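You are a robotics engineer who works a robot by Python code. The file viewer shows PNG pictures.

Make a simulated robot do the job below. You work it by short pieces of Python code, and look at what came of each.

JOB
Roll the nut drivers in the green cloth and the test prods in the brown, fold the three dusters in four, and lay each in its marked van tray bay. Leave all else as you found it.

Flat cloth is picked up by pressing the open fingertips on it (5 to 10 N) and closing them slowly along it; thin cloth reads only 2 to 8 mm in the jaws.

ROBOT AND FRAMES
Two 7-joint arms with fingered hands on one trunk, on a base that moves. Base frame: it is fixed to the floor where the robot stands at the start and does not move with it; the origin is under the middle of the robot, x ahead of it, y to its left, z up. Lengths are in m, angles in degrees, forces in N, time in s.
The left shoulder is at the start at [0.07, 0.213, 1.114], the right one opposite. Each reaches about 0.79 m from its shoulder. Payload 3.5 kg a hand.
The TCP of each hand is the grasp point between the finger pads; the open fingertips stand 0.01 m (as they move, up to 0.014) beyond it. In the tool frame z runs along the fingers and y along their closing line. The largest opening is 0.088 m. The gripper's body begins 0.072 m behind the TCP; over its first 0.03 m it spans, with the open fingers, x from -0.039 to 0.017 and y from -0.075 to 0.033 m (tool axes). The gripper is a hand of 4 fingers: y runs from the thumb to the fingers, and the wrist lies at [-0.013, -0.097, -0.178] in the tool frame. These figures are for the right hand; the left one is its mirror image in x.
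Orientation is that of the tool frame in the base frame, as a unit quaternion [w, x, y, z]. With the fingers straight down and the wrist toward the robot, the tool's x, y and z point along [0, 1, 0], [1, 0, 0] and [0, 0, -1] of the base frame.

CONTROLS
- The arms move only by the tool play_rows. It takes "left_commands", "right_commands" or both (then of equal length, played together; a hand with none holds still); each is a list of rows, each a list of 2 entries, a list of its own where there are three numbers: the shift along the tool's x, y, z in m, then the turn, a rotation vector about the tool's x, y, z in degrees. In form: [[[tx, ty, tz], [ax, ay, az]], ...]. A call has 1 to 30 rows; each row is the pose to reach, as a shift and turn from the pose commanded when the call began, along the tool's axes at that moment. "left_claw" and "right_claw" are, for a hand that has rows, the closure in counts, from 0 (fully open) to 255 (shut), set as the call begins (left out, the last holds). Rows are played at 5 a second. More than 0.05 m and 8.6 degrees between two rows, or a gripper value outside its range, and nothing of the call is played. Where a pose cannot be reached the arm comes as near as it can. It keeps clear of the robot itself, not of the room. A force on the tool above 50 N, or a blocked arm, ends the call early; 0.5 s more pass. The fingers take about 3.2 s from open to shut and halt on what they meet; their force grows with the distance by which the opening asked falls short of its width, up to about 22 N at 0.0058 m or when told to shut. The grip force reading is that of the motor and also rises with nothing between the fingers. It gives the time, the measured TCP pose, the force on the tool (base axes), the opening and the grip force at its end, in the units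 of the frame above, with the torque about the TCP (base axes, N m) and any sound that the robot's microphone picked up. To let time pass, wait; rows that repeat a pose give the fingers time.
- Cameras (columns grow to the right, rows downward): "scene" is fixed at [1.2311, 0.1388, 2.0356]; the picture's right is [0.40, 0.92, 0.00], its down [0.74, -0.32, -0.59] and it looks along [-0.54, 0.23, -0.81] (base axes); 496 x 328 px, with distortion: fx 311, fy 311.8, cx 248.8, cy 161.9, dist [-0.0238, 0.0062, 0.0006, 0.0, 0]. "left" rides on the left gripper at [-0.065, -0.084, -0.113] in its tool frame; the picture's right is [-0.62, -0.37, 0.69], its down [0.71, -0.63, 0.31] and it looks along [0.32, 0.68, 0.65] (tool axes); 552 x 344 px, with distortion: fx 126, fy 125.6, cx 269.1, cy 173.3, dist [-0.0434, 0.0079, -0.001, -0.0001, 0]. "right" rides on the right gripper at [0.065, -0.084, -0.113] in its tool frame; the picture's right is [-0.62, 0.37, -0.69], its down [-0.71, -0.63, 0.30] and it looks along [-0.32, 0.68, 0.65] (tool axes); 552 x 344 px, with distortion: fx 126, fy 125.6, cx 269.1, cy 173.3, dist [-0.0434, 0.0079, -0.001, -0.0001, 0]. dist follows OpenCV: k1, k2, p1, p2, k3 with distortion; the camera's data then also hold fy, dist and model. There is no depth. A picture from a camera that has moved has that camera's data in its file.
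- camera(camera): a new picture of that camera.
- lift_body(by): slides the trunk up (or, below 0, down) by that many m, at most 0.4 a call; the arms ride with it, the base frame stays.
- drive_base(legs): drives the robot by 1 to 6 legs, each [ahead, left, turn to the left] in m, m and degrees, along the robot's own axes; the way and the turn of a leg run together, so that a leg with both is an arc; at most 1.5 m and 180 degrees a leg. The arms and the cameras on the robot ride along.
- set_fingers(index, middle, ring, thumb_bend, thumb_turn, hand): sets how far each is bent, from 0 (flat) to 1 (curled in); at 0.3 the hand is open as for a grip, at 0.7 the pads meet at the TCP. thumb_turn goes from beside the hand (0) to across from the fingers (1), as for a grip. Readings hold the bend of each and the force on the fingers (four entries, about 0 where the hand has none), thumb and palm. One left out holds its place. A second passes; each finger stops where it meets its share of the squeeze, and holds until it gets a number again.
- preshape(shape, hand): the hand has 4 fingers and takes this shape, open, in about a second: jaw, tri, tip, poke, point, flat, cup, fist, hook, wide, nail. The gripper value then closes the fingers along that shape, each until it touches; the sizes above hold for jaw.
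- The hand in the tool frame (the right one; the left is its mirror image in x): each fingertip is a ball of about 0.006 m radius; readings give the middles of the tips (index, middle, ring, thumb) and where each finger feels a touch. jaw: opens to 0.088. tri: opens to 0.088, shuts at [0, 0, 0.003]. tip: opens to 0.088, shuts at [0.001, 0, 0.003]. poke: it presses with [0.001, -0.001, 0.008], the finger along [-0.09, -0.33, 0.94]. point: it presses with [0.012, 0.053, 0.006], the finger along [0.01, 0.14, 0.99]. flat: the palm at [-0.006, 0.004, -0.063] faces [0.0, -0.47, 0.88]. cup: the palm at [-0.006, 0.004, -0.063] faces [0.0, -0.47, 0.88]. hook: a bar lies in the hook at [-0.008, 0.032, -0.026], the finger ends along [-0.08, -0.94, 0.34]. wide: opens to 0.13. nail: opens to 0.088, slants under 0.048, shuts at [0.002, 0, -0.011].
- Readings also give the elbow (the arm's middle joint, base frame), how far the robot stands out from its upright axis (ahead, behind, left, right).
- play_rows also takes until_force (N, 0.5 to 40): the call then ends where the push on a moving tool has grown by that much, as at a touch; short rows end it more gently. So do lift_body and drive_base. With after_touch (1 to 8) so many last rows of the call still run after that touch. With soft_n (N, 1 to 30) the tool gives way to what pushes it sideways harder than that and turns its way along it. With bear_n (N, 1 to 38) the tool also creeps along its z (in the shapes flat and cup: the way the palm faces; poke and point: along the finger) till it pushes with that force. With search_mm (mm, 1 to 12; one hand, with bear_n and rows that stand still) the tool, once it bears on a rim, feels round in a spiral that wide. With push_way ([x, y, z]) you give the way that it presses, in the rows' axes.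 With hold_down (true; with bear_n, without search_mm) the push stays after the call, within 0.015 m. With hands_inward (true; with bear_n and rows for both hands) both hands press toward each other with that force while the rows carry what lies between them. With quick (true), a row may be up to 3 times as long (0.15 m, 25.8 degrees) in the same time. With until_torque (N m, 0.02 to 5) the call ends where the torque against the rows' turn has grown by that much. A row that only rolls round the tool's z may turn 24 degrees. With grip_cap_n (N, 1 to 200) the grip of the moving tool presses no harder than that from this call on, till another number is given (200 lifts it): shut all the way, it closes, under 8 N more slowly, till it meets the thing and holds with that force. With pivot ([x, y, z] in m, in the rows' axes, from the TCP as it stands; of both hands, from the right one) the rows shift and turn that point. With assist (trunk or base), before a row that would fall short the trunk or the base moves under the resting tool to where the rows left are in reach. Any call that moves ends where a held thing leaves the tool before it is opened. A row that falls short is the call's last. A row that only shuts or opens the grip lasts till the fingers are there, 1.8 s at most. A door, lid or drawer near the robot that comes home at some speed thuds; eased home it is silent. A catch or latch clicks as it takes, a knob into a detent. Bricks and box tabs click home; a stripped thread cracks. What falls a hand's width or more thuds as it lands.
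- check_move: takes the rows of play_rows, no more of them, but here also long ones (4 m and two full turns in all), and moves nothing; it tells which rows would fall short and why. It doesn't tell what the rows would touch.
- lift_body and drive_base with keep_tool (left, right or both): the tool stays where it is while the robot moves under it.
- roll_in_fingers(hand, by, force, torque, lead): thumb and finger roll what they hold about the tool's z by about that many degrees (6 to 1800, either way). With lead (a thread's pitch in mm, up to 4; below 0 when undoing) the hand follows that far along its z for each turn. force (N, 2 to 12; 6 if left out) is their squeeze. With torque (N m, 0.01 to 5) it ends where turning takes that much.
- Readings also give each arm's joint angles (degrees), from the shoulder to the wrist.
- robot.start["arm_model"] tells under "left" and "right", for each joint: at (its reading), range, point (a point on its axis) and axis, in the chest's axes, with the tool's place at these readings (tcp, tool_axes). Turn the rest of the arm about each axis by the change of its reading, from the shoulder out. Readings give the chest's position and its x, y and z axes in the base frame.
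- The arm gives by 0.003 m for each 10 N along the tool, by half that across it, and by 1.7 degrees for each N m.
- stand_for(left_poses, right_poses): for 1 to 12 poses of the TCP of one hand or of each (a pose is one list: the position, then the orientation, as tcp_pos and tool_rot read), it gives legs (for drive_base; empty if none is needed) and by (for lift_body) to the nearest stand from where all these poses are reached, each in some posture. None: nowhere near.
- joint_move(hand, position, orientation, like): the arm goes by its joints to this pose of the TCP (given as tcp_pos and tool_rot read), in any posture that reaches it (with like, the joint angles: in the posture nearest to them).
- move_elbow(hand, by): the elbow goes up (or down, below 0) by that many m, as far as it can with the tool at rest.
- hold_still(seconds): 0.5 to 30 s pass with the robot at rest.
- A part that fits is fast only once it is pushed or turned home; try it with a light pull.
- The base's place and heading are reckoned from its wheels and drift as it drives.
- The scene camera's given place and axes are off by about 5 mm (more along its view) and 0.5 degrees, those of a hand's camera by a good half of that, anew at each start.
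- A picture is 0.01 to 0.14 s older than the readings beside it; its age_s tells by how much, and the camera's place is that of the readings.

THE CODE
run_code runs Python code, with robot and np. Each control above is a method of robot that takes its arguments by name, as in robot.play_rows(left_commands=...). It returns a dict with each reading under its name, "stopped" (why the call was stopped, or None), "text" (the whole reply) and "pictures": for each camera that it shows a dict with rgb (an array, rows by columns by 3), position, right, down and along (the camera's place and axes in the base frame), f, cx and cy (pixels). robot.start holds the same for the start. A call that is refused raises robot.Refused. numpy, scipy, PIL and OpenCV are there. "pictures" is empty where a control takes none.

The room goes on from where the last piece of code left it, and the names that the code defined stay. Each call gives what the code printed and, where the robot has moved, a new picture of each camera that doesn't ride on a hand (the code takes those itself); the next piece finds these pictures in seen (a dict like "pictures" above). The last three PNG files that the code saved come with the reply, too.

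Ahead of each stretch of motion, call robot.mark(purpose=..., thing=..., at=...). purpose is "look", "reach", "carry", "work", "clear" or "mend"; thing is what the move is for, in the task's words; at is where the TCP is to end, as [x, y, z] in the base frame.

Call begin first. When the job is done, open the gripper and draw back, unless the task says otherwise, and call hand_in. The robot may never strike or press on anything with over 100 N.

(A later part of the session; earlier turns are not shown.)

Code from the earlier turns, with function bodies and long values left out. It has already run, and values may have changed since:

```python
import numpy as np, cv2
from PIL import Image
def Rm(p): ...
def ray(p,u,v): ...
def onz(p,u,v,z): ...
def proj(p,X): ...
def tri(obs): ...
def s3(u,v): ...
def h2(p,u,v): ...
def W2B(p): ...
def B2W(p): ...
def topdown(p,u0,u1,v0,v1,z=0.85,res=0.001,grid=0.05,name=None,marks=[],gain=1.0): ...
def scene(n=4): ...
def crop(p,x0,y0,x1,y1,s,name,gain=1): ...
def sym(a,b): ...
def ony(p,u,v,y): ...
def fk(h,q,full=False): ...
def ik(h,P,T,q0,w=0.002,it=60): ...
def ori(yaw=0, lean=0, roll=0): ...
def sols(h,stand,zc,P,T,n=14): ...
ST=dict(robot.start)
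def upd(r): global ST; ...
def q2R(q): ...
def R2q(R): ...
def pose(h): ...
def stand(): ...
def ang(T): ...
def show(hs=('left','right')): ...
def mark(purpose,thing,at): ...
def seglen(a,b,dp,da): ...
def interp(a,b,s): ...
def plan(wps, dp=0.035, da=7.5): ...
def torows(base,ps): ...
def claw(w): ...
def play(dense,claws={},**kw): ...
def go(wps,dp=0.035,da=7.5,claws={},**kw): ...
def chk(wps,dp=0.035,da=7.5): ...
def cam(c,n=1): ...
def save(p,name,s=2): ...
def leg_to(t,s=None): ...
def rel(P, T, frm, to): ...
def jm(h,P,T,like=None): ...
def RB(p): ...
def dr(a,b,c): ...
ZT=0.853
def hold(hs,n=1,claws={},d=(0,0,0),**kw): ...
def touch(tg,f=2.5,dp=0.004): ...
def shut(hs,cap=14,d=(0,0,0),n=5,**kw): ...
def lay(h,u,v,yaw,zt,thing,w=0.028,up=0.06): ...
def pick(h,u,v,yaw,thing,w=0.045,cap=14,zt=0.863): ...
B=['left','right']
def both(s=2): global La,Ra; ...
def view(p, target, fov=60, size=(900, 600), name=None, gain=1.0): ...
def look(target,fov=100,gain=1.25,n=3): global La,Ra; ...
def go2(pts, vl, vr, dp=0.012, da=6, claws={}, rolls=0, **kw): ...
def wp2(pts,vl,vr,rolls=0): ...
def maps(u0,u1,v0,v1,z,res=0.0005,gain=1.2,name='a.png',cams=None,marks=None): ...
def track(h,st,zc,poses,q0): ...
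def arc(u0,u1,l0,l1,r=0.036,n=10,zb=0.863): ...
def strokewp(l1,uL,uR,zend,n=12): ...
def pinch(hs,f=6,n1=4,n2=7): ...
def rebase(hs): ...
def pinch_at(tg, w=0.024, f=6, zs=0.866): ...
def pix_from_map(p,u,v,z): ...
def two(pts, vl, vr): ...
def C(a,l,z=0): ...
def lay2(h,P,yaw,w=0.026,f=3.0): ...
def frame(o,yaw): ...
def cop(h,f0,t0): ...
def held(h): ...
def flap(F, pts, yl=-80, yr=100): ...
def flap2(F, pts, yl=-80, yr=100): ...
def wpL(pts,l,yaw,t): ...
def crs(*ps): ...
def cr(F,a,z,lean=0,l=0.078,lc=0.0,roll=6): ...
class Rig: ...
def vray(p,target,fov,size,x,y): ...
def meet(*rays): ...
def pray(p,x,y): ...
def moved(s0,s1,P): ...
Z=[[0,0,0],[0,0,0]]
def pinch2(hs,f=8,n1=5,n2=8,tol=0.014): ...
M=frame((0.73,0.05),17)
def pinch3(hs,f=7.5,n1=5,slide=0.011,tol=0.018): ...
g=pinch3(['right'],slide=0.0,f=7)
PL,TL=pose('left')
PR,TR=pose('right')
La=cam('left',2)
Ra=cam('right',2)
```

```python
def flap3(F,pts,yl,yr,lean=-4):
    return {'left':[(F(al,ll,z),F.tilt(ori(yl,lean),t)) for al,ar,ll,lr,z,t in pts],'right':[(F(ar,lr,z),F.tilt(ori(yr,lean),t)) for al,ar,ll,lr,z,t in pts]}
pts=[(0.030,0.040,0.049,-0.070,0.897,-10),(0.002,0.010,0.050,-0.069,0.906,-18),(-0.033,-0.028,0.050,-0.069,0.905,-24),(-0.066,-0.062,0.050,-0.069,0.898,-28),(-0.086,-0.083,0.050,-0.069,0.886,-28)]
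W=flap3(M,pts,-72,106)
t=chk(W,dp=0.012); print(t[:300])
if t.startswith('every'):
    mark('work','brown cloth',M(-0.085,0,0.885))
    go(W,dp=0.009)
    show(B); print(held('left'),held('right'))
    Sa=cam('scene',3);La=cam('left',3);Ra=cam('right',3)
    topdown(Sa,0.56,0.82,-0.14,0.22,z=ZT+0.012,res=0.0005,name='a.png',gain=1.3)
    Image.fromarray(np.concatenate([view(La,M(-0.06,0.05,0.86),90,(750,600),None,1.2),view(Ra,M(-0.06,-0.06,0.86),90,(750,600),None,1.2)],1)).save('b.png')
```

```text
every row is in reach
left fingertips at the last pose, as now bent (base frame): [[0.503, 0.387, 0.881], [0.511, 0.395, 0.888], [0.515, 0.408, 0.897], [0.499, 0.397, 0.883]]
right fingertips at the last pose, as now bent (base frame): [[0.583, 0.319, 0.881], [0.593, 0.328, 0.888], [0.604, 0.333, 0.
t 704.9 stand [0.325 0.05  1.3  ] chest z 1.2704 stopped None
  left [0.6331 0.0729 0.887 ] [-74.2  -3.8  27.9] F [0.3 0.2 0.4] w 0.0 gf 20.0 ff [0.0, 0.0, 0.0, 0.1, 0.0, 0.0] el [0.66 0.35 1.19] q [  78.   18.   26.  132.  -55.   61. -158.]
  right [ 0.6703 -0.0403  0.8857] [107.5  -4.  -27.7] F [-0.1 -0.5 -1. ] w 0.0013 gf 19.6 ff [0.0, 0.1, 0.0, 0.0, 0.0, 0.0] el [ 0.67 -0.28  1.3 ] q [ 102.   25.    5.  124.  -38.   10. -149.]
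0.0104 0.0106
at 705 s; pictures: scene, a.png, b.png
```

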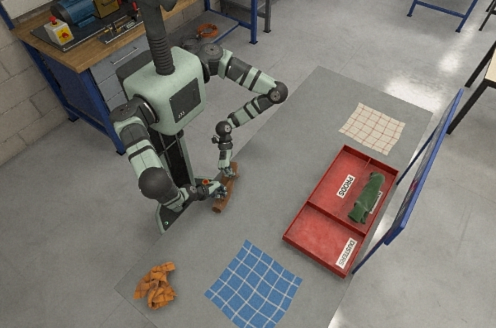

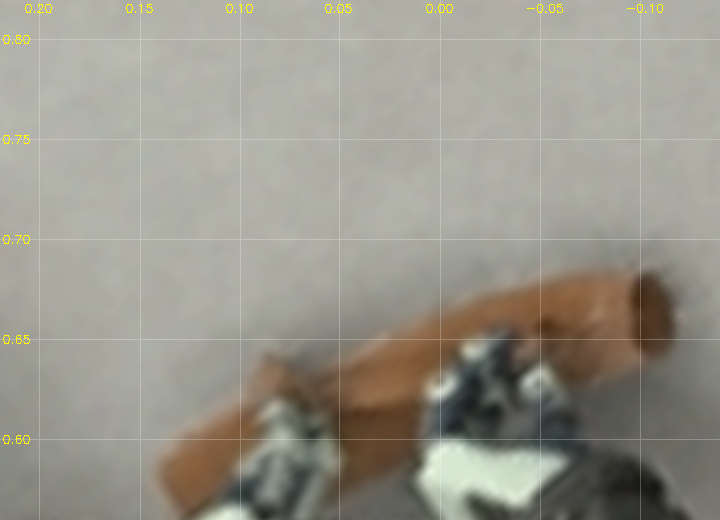

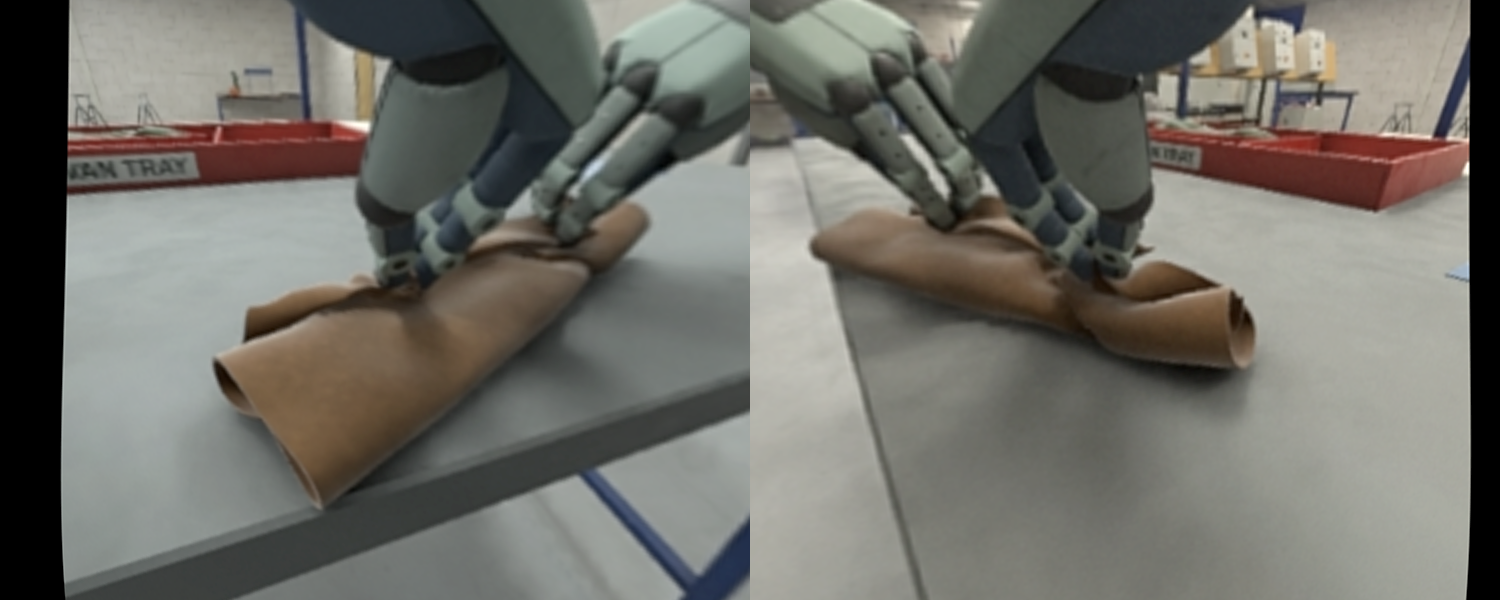

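```python
mark('mend','brown roll',(0.69,0.03,0.885))
N=frame((0.76,0.035),7)
W=flap3(M,[(-0.06,-0.058,0.050,-0.069,0.895,-18),(-0.02,-0.025,0.050,-0.069,0.888,-8)],-74,105)
W2=flap3(N,[(0.035,0.035,0.059,-0.059,0.885,-2),(0.028,0.028,0.059,-0.059,0.915,-4),(0.012,0.012,0.059,-0.059,0.942,-8)],-83,97)
W={h:W[h]+W2[h] for h in B}
t=chk(W,dp=0.012); print(t[:200])
go(W,dp=0.010,da=4)
show(B); print(held('left'),held('right'))
Sa=cam('scene',3);La=cam('left',3);Ra=cam('right',3)
maps(0.62,0.86,-0.14,0.22,ZT+0.012,res=0.0005,name='a.png',gain=1.2)
Image.fromarray(np.concatenate([view(La,N(-0.02,0.04,0.88),90,(750,600),None,1.2),view(Ra,N(-0.02,-0.04,0.88),90,(750,600),None,1.2)],1)).save('b.png')
```

```text
every row is in reach
left fingertips at the last pose, as now bent (base frame): [[0.602, 0.474, 0.937], [0.613, 0.481, 0.94], [0.621, 0.494, 0.945], [0.6, 0.486, 0.938]]
right fingertips at the last
t 710.7 stand [0.325 0.05  1.3  ] chest z 1.2719 stopped None
  left [0.7643 0.0956 0.9412] [-83.3  -3.9   7.8] F [-0.1  0.2  0. ] w 0.0 gf 20.2 ff [0.0, 0.0, 0.1, 0.0, 0.0, 0.0] el [0.66 0.37 1.34] q [110.  23.  31. 110.  -5.   0. -98.]
  right [ 0.7797 -0.0213  0.9427] [97.8 -3.7 -8.4] F [ 0.1 -0.5 -0.7] w 0.0013 gf 19.9 ff [0.0, 0.0, 0.1, 0.1, 0.1, 0.0] el [ 0.67 -0.24  1.37] q [ 115.   18.   15.  103.  -21.  -15. -103.]
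0.0106 0.0106
at 711 s; pictures: scene, a.png, b.png
```

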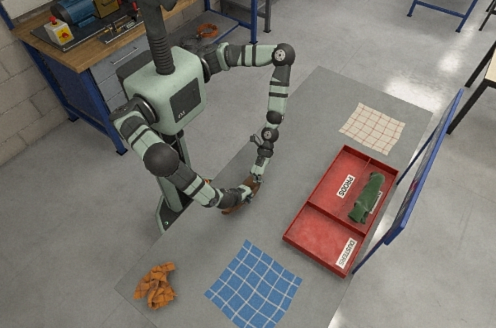

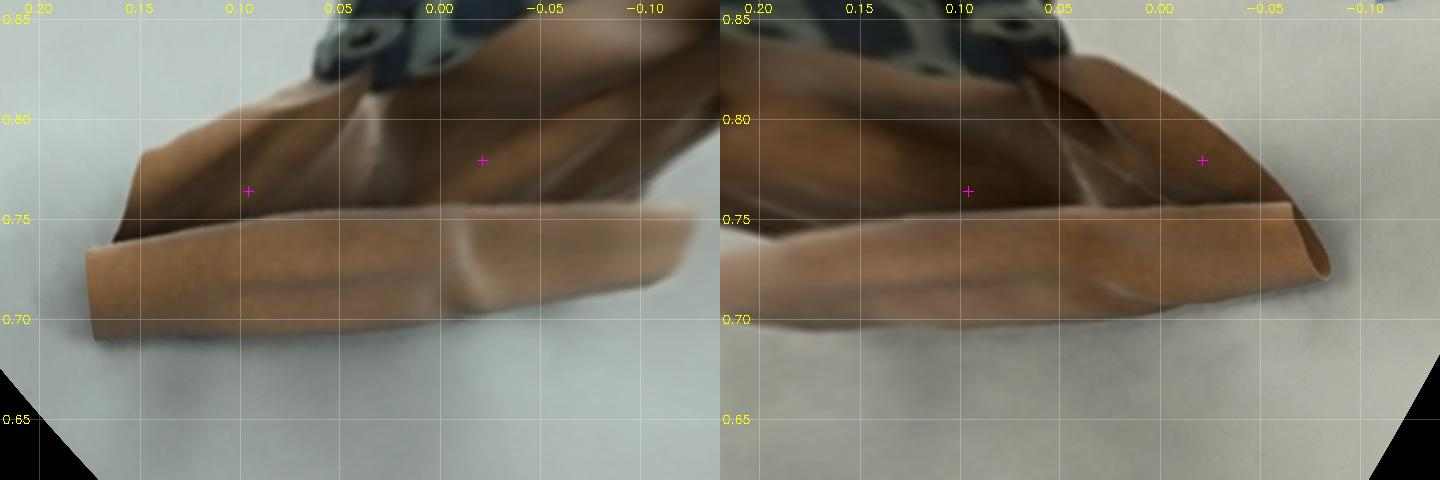

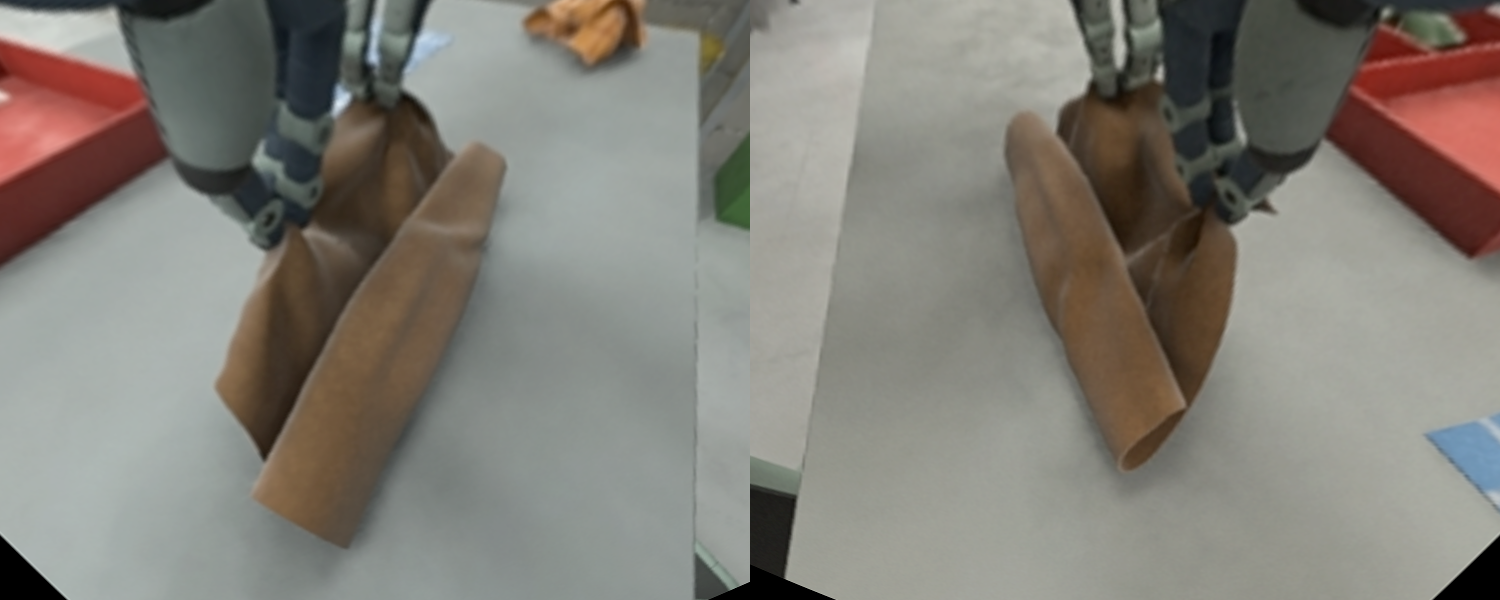

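```python
mark('work','brown cloth',N(-0.088,0,0.872))
W=flap3(N,[(-0.02,-0.02,0.059,-0.059,0.941,-14),(-0.05,-0.05,0.059,-0.059,0.934,-20),(-0.074,-0.074,0.059,-0.059,0.916,-25),(-0.088,-0.088,0.059,-0.059,0.893,-28),(-0.090,-0.090,0.059,-0.059,0.872,-28)],-83,97)
t=chk(W,dp=0.012); print(t[:200])
go(W,dp=0.010,da=4)
show(B); print(held('left'),held('right'))
La=cam('left',2);Ra=cam('right',2)
Image.fromarray(np.concatenate([view(La,N(-0.06,0.04,0.87),90,(750,600),None,1.2),view(Ra,N(-0.06,-0.04,0.87),90,(750,600),None,1.2)],1)).save('a.png')
mark('clear','brown cloth',N(-0.1,0,0.92))
hold(B,4,{h:claw(0.036) for h in B})
go(flap3(N,[(-0.102,-0.102,0.064,-0.064,0.888,-22),(-0.10,-0.10,0.075,-0.075,0.92,-10)],-83,97),dp=0.015)
Sa=cam('scene',3);La=cam('left',3);Ra=cam('right',3)
topdown(Sa,0.56,0.82,-0.14,0.22,z=ZT+0.012,res=0.0005,name='c.png',gain=1.3)
Image.fromarray(np.concatenate([view(La,N(-0.05,0.04,0.87),90,(750,600),None,1.2),view(Ra,N(-0.05,-0.04,0.87),90,(750,600),None,1.2)],1)).save('b.png')
```

```text
every row is in reach
left fingertips at the last pose, as now bent (base frame): [[0.524, 0.412, 0.866], [0.533, 0.418, 0.873], [0.54, 0.429, 0.883], [0.521, 0.422, 0.869]]
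right fingertips at the la
t 715.2 stand [0.325 0.05  1.3  ] chest z 1.2708 stopped None
  left [0.6641 0.0818 0.8721] [-85.1  -3.8  28. ] F [0.  0.2 0.4] w 0.0 gf 19.9 ff [0.1, 0.0, 0.0, 0.0, 0.0, 0.0] el [0.66 0.38 1.23] q [  86.   24.   27.  126.  -31.   42. -143.]
  right [ 0.6771 -0.0345  0.8719] [ 98.9  -3.8 -27.9] F [-0.3 -0.5  0. ] w 0.0013 gf 19.8 ff [0.0, 0.1, 0.0, 0.0, 0.1, 0.0] el [ 0.67 -0.28  1.27] q [  97.   26.   10.  123.  -38.   20. -147.]
0.0106 0.0109
at 719 s; pictures: scene, a.png, c.png, b.png
```

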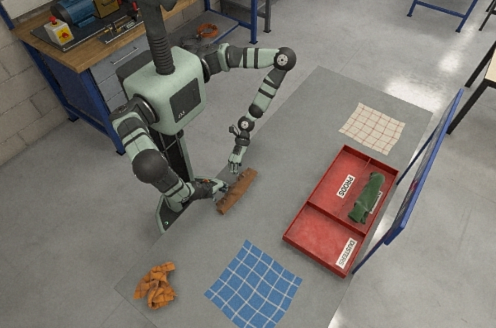

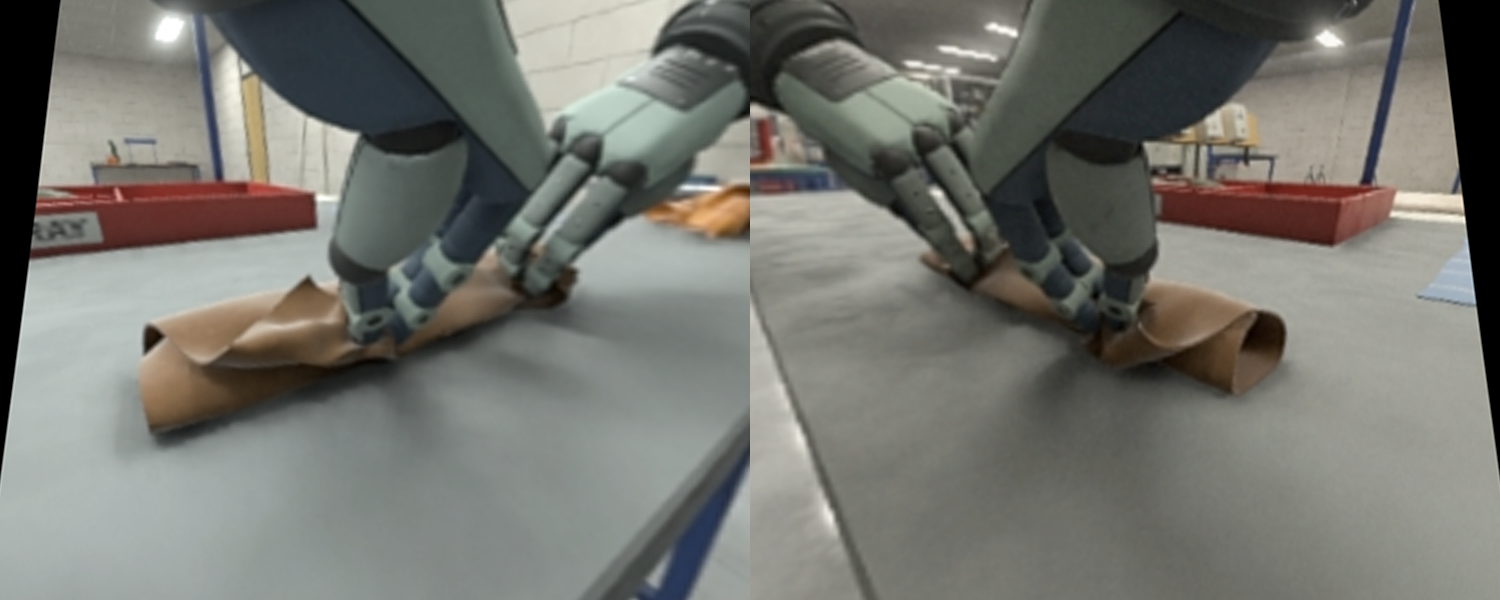

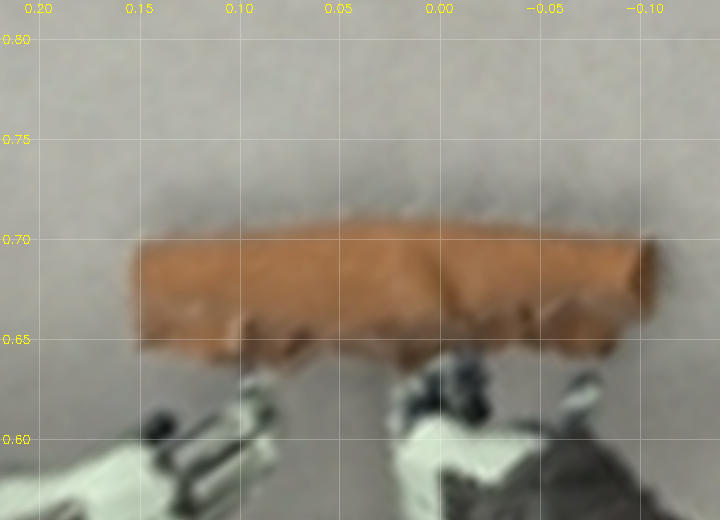

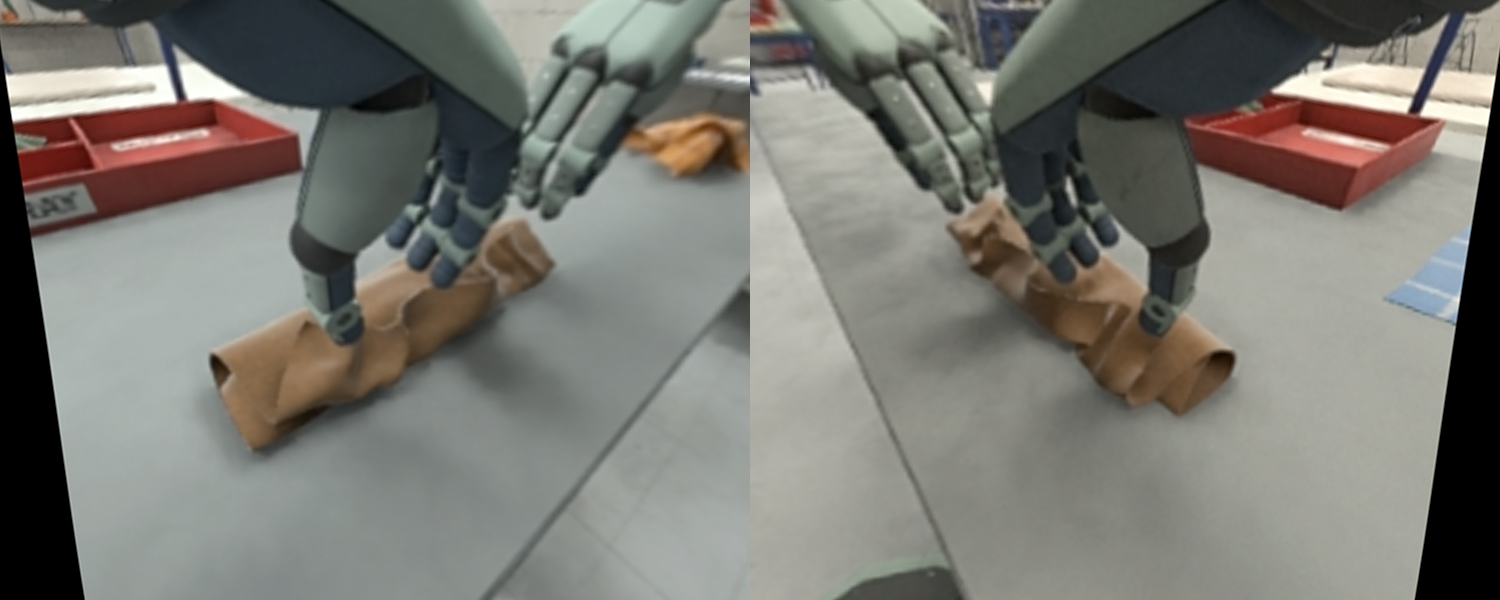

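```python
K=frame((0.715,0.037),2)
W={'left':[((0.665,0.125,0.93),ori(-42))]+[cr(K,0,0.915)['left']],
   'right':[((0.675,-0.055,0.93),ori(50))]+[cr(K,0,0.915)['right']]}
print(chk(W,dp=0.025)[:100])
mark('reach','brown roll',K(0,0,0.915))
go(W,dp=0.025,da=8,claws={h:0 for h in B})
show(B)
La=cam('left',3);Ra=cam('right',3)
Image.fromarray(np.concatenate([view(La,K(-0.02,0.04,0.86),90,(750,600),None,1.2),view(Ra,K(-0.02,-0.04,0.86),90,(750,600),None,1.2)],1)).save('b.png')
maps(0.61,0.78,-0.12,0.21,ZT+0.02,res=0.00045,name='a.png',gain=1.2)
```

```text
every row is in reach
left fingertips at the last pose, as now bent (base frame): [[0.572, 0.476, 0.
t 721.8 stand [0.325 0.05  1.3  ] chest z 1.2716 stopped None
  left [0.7133 0.1139 0.914 ] [ 2.2 -0.1 -6. ] F [-0.1  0.2  0.2] w 0.0822 gf 0.1 ff [0.0, 0.0, 0.1, 0.1, 0.0, 0.0] el [0.68 0.25 1.33] q [105.  -0.  42. 126.  56.  48.  35.]
  right [ 0.7183 -0.0407  0.9162] [2.2 0.  6.1] F [ 0.1 -0.5  0.1] w 0.0825 gf 0.1 ff [0.0, 0.1, 0.1, 0.0, 0.1, 0.1] el [ 0.68 -0.15  1.36] q [112.   2.  28. 131.  35.  51.  22.]
at 722 s; pictures: scene, b.png, a.png
```

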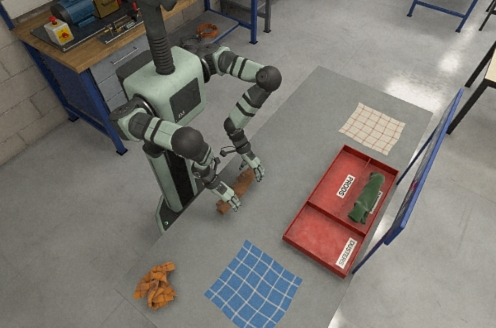

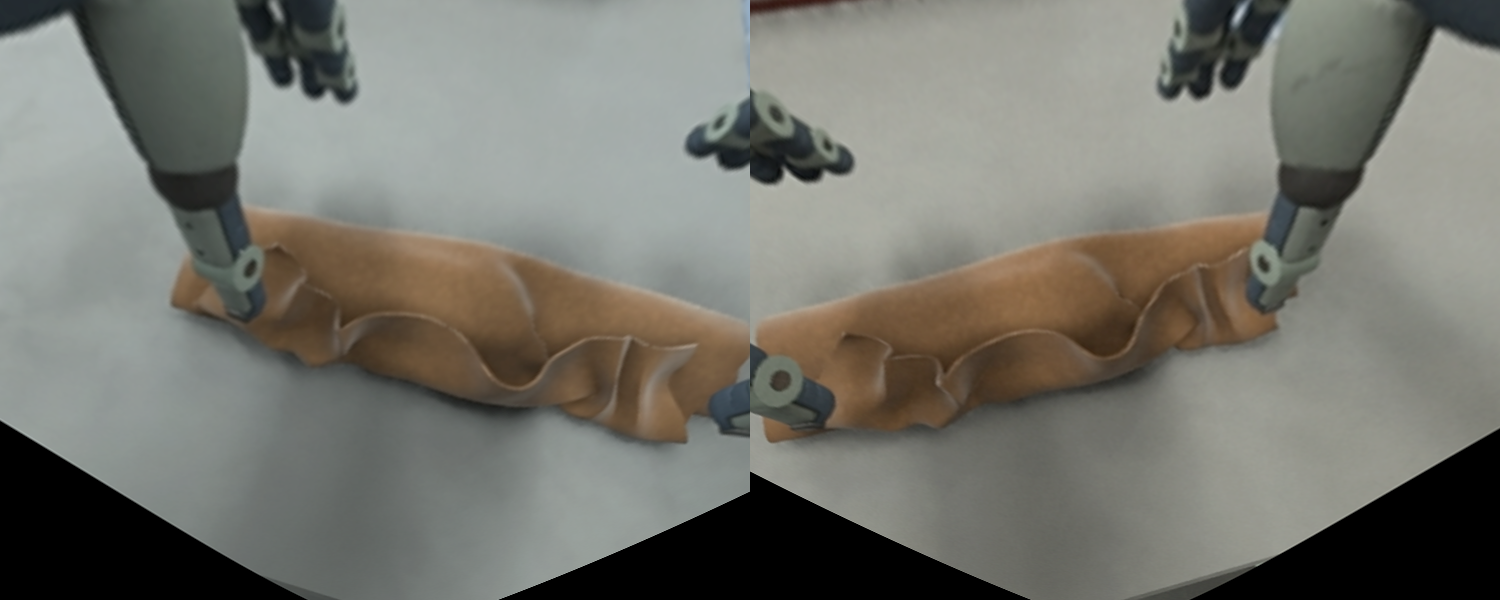

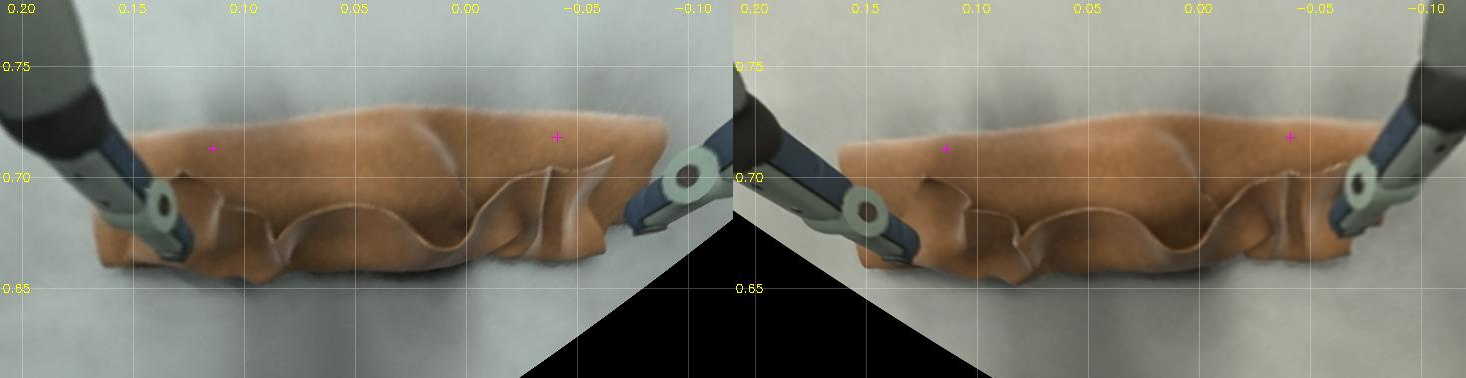

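```python
def thumbs(pl,pr,lean,vl=0.112,vr=-0.042):
    out={}
    for h,pts,v,ro in (('left',pl,vl,-6),('right',pr,vr,6)):
        T=ori(2,lean,ro); off=T@np.array([0,-0.05,0.001])
        out[h]=[(np.array([u,v,z])-off,T) for u,z in pts]
    return out
pl=[(0.708,0.90),(0.708,0.886),(0.69,0.884),(0.672,0.876),(0.66,0.864),(0.648,0.860),(0.615,0.860),(0.612,0.885)]
pr=[(0.714,0.90),(0.714,0.881),(0.695,0.877),(0.680,0.868),(0.667,0.8625),(0.655,0.862),(0.622,0.862),(0.619,0.887)]
W=thumbs(pl,pr,-17)
t=chk(W,dp=0.015); print(t[:300])
if t.startswith('every'):
    mark('work','brown cloth',(0.665,0.035,0.877))
    go(W,dp=[0.02,0.01,0.008,0.008,0.008,0.008,0.009,0.015])
    show(B)
    La=cam('left',3);Ra=cam('right',3);Sa=cam('scene',3)
    Image.fromarray(np.concatenate([view(La,K(-0.04,0.04,0.86),90,(750,600),None,1.2),view(Ra,K(-0.04,-0.04,0.86),90,(750,600),None,1.2)],1)).save('b.png')
    maps(0.59,0.78,-0.12,0.21,ZT+0.012,res=0.00045,name='a.png',gain=1.2)
```

```text
left hand would fall short: row 8, 9, 10, 11, 12, 13, 14, 15, 16, 17 (row 8: the arm would meet the robot's body; short by 0.005 m and 0.0 degrees; another posture of the arm reaches the last pose; with assist the robot looks for a place from which the rows are in reach)
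left fingertips at the last
at 722 s; pictures: scene
```

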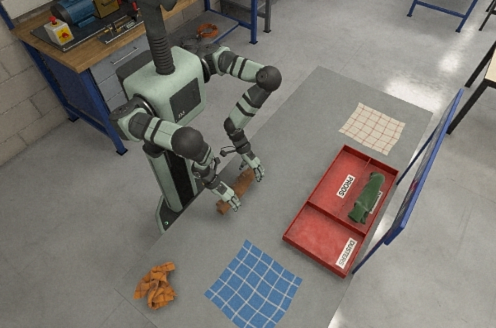

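```python
mark('work','brown cloth',(0.665,0.035,0.877))
upd(robot.drive_base(legs=[[-0.07,0,0]],keep_tool='both'))
t=chk(W,dp=0.015); print(t[:300])
if t.startswith('every'):
    go(W,dp=[0.02,0.01,0.008,0.008,0.008,0.008,0.009,0.015])
    show(B)
    La=cam('left',3);Ra=cam('right',3);Sa=cam('scene',3)
    Image.fromarray(np.concatenate([view(La,K(-0.04,0.04,0.86),90,(750,600),None,1.2),view(Ra,K(-0.04,-0.04,0.86),90,(750,600),None,1.2)],1)).save('b.png')
    maps(0.59,0.78,-0.12,0.21,ZT+0.012,res=0.00045,name='a.png',gain=1.2)
```

```text
every row is in reach
left fingertips at the last pose, as now bent (base frame): [[0.546, 0.46, 0.913], [0.541, 0.473, 0.911], [0.532, 0.485, 0.913], [0.464, 0.413, 0.885]]
right fingertips at the last pose, as now bent (base frame): [[0.628, 0.342, 0.916], [0.636, 0.331, 0.913], [0.643, 0.319, 0.9
t 728.7 stand [0.258 0.044 1.3  ] chest z 1.2707 stopped None
  left [0.6591 0.1141 0.9001] [  2.2 -17.   -6.1] F [0.1 0.2 0.1] w 0.0822 gf 0.1 ff [0.0, 0.0, 0.0, 0.1, 0.1, 0.0] el [0.55 0.38 1.12] q [ 56.  28.  86. 122.  75.  90.  -8.]
  right [ 0.666  -0.0416  0.9025] [  1.8 -16.9   5.9] F [-0.1 -0.7 -0.7] w 0.0825 gf 0.2 ff [0.0, 0.0, 0.0, 0.0, 0.0, 0.0] el [ 0.61 -0.27  1.23] q [ 85.  26.  49. 127.  46.  82.  -4.]
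at 729 s; pictures: scene, b.png, a.png
```

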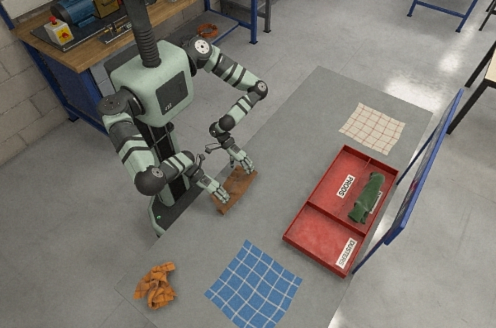

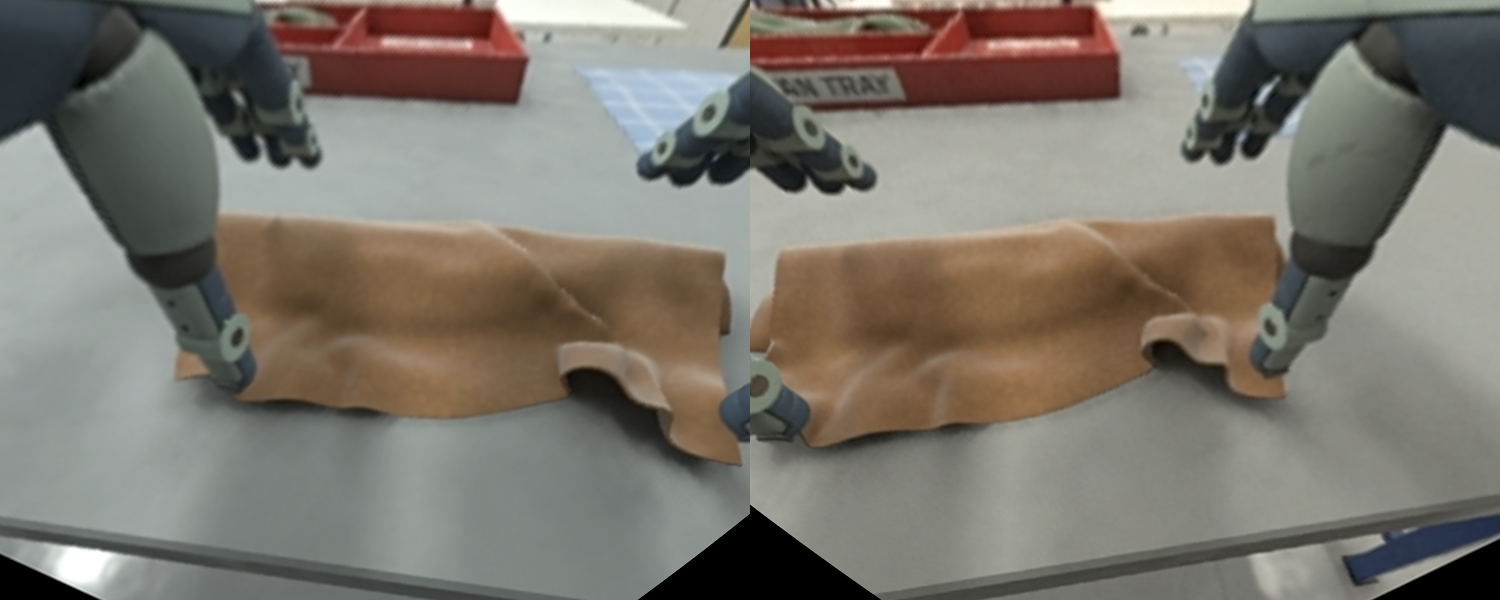

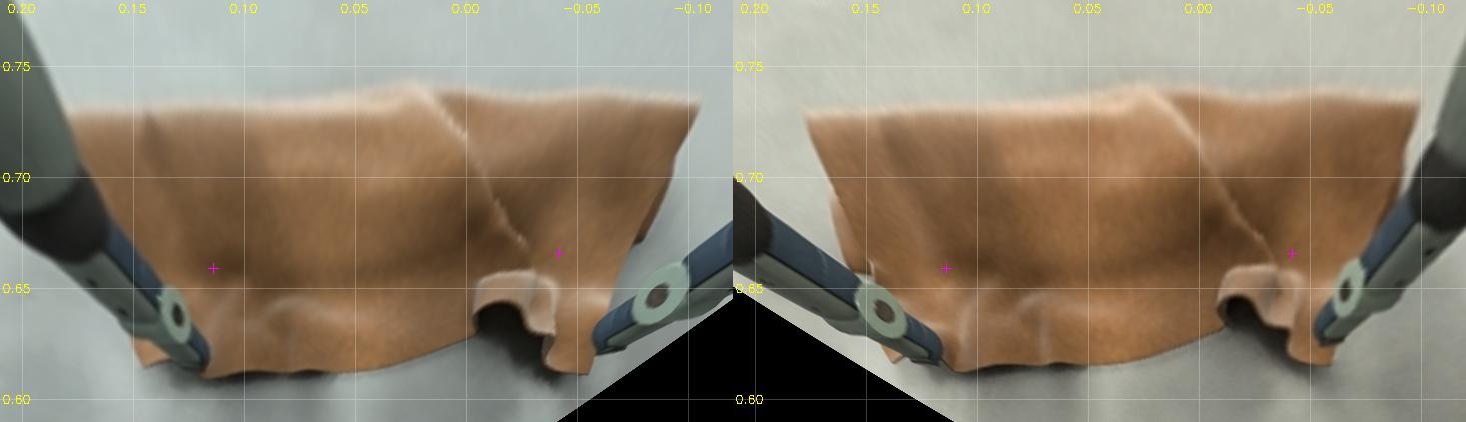

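```python
K=frame((0.694,0.036),2)
mark('reach','brown roll',K(0,0,0.863))
W=crs(cr(K,-0.01,0.905,-8),cr(K,0,0.888),cr(K,0,0.872))
print(chk(W,dp=0.015)[:100])
go(W,dp=[0.02,0.015,0.01],da=6,claws={h:claw(0.072) for h in B})
touch(cr(K,0,0.863),f=3); show(B)
r=hold(B,8,{'left':255,'right':255},grip_cap_n=9)
show(B); print(ST['left_fingertips'],ST['right_fingertips'],r.get('left_touch'),r.get('right_touch'))
mark('carry','brown roll',(1.035,0.35,0.865))
PL,TL=pose('left');PR,TR=pose('right')
go({'left':[(PL+[0,0,0.03],TL)],'right':[(PR+[0,0,0.03],TR)]},dp=0.009)
r=hold(B,2); show(B); print(r.get('left_mean force'),r.get('right_mean force'),ST['left_fingertips'],ST['right_fingertips'])
La=cam('left',2);Ra=cam('right',2)
Image.fromarray(np.concatenate([view(La,K(0,0.04,0.89),100,(750,600),None,1.2),view(Ra,K(0,-0.04,0.89),100,(750,600),None,1.2)],1)).save('b.png')
```

```text
every row is in reach
left fingertips at the last pose, as now bent (base frame): [[0.575, 0.478, 0.
t 732.2 stand [0.258 0.044 1.3  ] chest z 1.2704 stopped None
  left [0.6908 0.1138 0.8618] [ 1.9  0.2 -6.1] F [0.2 0.3 0.3] w 0.0733 gf 0.1 ff [0.1, 0.1, 0.0, 0.1, 0.1, 0.0] el [0.56 0.39 1.14] q [ 62.  30.  85. 110.  54.  62. -28.]
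  right [ 0.697  -0.0422  0.864 ] [2.  0.2 6.1] F [ 0.3 -0.1 -0.1] w 0.0719 gf 0.1 ff [0.0, 0.1, 0.0, 0.1, 0.0, 0.1] el [ 0.61 -0.26  1.26] q [ 91.  25.  46. 115.  33.  51. -14.]
t 737.0 stand [0.258 0.044 1.3  ] chest z 1.2706 stopped None
  left [0.6913 0.1141 0.8641] [ 1.8  0.1 -6.1] F [ 0.2 -0.3  5.9] w 0.0046 gf 8.7 ff [0.1, 0.8, 0.0, 0.0, 0.3, 0.0] el [0.56 0.39 1.14] q [ 62.  30.  86. 110.  55.  62. -28.]
  right [ 0.6971 -0.0414  0.8645] [2.  0.1 6.3] F [0.8 0.7 1.3] w 0.0 gf 8.6 ff [0.0, 0.0, 0.0, 0.0, 0.1, 0.0] el [ 0.61 -0.26  1.26] q [ 92.  25.  46. 115.  33.  51. -14.]
[[-0.0052, 0.0046, 0.0043], [0.01, 0.004, 0.0062], [0.0234, -0.001, 0.0013], [0.0001, -0.0267, 0.0029]] [[0.0036, 0.0023, 0.0028], [-0.0097, 0.0014, 0.0042], [-0.0229, -0.0014, 0.0013], [-0.0015, -0.0129, 0.0029]] [None, [0.0136, 0.0032, 0.0113], None, None] None
t 738.7 stand [0.258 0.044 1.3  ] chest z 1.2705 stopped None
  left [0.691  0.1139 0.8923] [ 1.8  0.2 -6.1] F [-0.2  0.  -0.2] w 0.004 gf 9.0 ff [0.0, 0.0, 0.0, 0.0, 0.3, 0.0] el [0.56 0.38 1.15] q [ 64.  29.  91. 113.  70.  61. -17.]
  right [ 0.6977 -0.0422  0.894 ] [2.  0.2 6.1] F [ 0.5 -0.4 -0.6] w 0.0 gf 9.0 ff [0.0, 0.0, 0.0, 0.1, 0.0, 0.0] el [ 0.61 -0.27  1.28] q [ 96.  26.  48. 119.  41.  49.  -9.]
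[-0.19, 0.0, -0.34] [0.91, -0.04, -0.56] [[-0.0052, 0.0046, 0.0043], [0.0106, 0.0037, 0.0059], [0.0234, -0.001, 0.0013], [0.0001, -0.0267, 0.0029]] [[0.0036, 0.0023, 0.0028], [-0.0097, 0.0014, 0.0042], [-0.0229, -0.0014, 0.0013], [-0.0015, -0.0129, 0.0029]]
at 739 s; pictures: scene, b.png
```

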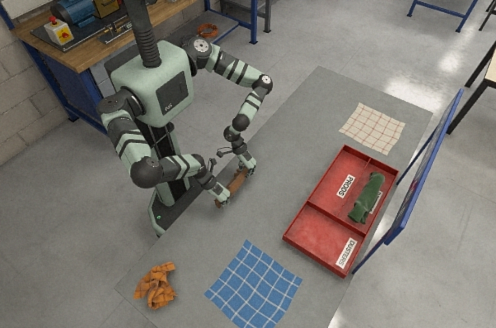

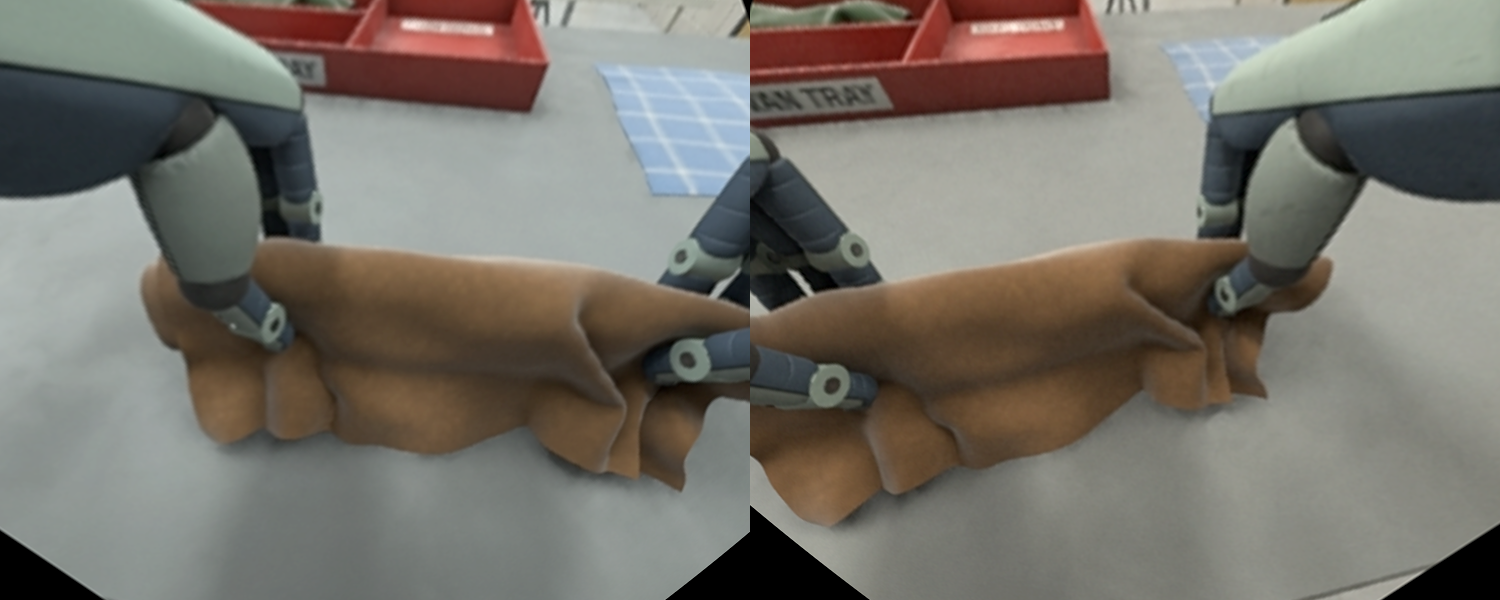

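```python
RG=Rig((0.686,0.036,0.893),1.5)
print({h:(RG.rel[h][0].round(3),ang(RG.rel[h][1])) for h in B})
go(crs(RG((0.71,0.04,0.94),1.5,-3),RG((0.765,0.05,0.975),1.5,-10)),dp=0.025,da=4)
upd(robot.drive_base(legs=[leg_to((0.43,0.335,1.0))]))
show(B)
Sa=cam('scene',2);La=cam('left',2);Ra=cam('right',2)
maps(0.88,1.28,0.10,0.60,0.895,res=0.0007,name='a.png',gain=1.2)
Image.fromarray(np.concatenate([view(La,(0.96,0.38,0.96),110,(750,600),None,1.3),view(Ra,(0.96,0.30,0.96),110,(750,600),None,1.3)],1)).save('b.png')
```

```text
{'left': (array([ 0.007,  0.078, -0.001]), array([ 0.3,  0.2, -6.1])), 'right': (array([ 0.01 , -0.078,  0.001]), array([0.5, 0.2, 6.1]))}
t 743.3 stand [0.435 0.343 0.7  ] chest z 1.2706 stopped None
  left [0.949  0.4215 0.9749] [ 1.6 -9.8 -6.2] F [-0.1  0.1 -0.4] w 0.004 gf 8.8 ff [0.1, 0.0, 0.0, 0.0, 0.2, 0.0] el [0.76 0.69 1.23] q [ 81.  31.  85. 112.  65.  55. -18.]
  right [0.954  0.2657 0.9769] [  1.8 -10.    6.2] F [ 0.3 -0.7 -0.7] w 0.0 gf 9.4 ff [0.0, 0.1, 0.0, 0.1, 0.1, 0.0] el [0.78 0.03 1.33] q [105.  26.  53. 115.  44.  46. -10.]
at 744 s; pictures: scene, a.png, b.png
```

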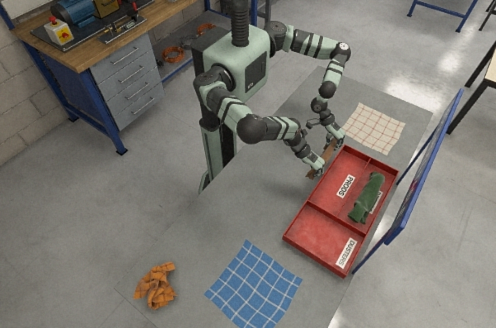

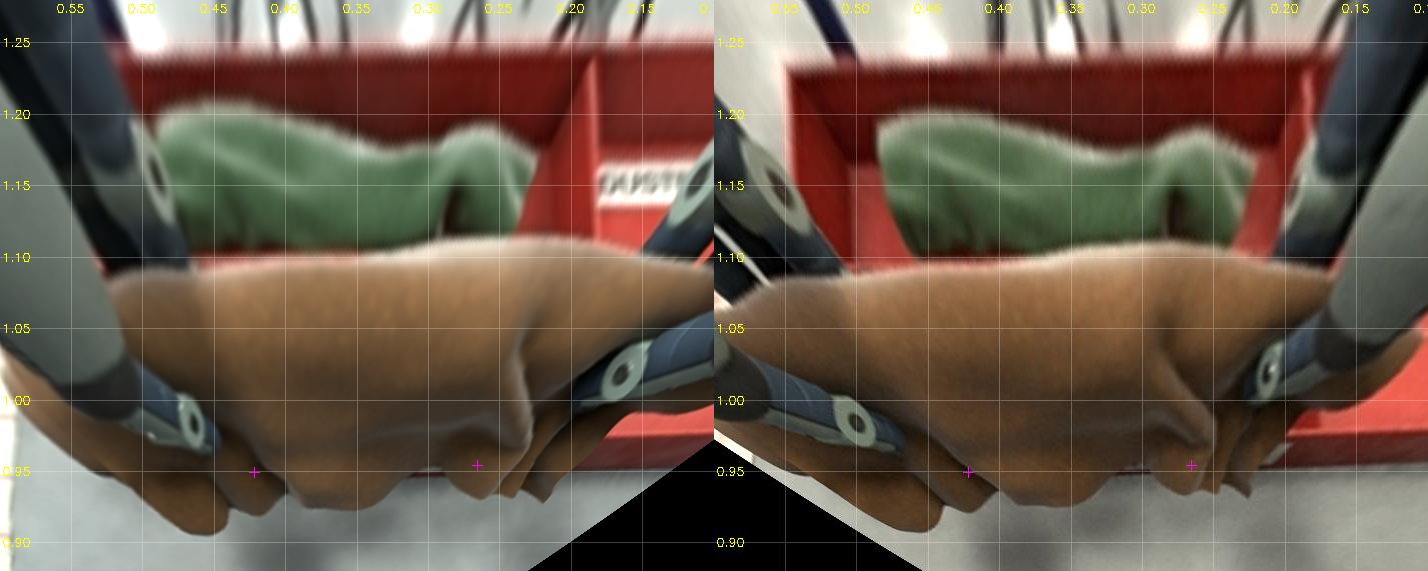

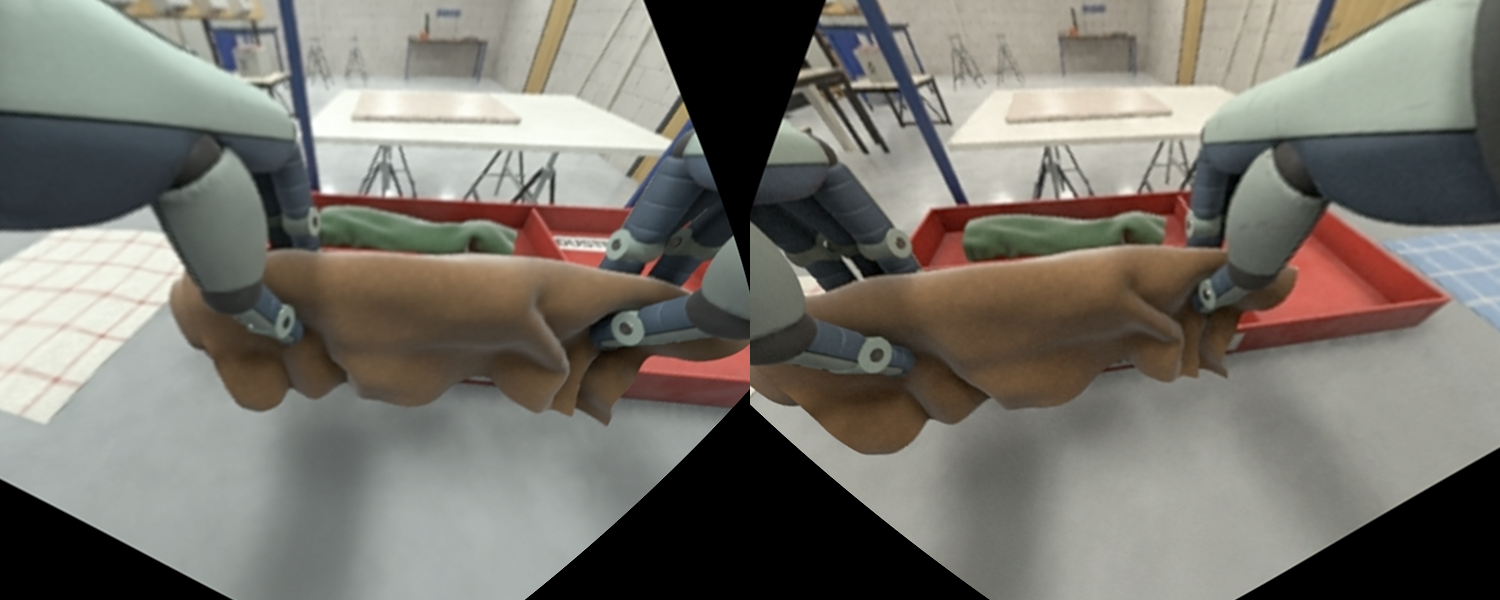

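```python
vc=0.36
W=crs(RG((1.05,0.352,0.977),1.5,-18),RG((1.148,vc,0.972),1.5,-25),RG((1.15,vc,0.937),1.5,-25),RG((1.12,vc,0.921),1.5,-25),RG((1.082,vc,0.913),1.5,-22),RG((1.063,vc,0.896),1.5,-15),RG((1.048,vc,0.881),1.5,-7))
t=chk(W,dp=0.03); print(t[:200])
if t.startswith('every'):
    go(W,dp=[0.03,0.03,0.013,0.012,0.012,0.009,0.009],da=4)
    show(B)
    Sa=cam('scene',2);La=cam('left',2);Ra=cam('right',2)
    Image.fromarray(np.concatenate([view(La,(1.04,0.40,0.87),110,(750,600),None,1.3),view(Ra,(1.04,0.32,0.87),110,(750,600),None,1.3)],1)).save('b.png')
    crop(Sa,300,135,400,235,8,'c.png',1.3)
```

```text
every row is in reach
left fingertips at the last pose, as now bent (base frame): [[0.68, 0.919, 0.879], [0.671, 0.932, 0.875], [0.659, 0.939, 0.878], [0.651, 0.906, 0.876]]
right fingertips at the la
t 749.1 stand [0.435 0.343 0.7  ] chest z 1.2674 stopped None
  left [1.0523 0.4367 0.8823] [ 1.6 -6.6 -6.1] F [ 0.6 -0.   1.6] w 0.0026 gf 9.0 ff [0.0, 0.0, 0.1, 0.1, 0.1, 0.0] el [0.77 0.65 1.2 ] q [ 77.  24.  74.  77.  31.  36. -48.]
  right [1.0585 0.2807 0.8846] [ 2. -7.  6.] F [-0.2 -0.8 -0.9] w 0.0 gf 9.5 ff [0.0, 0.0, 0.1, 0.0, 0.0, 0.1] el [0.8  0.09 1.25] q [ 90.  14.  49.  76.  25.  28. -28.]
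at 749 s; pictures: scene, b.png, c.png
```

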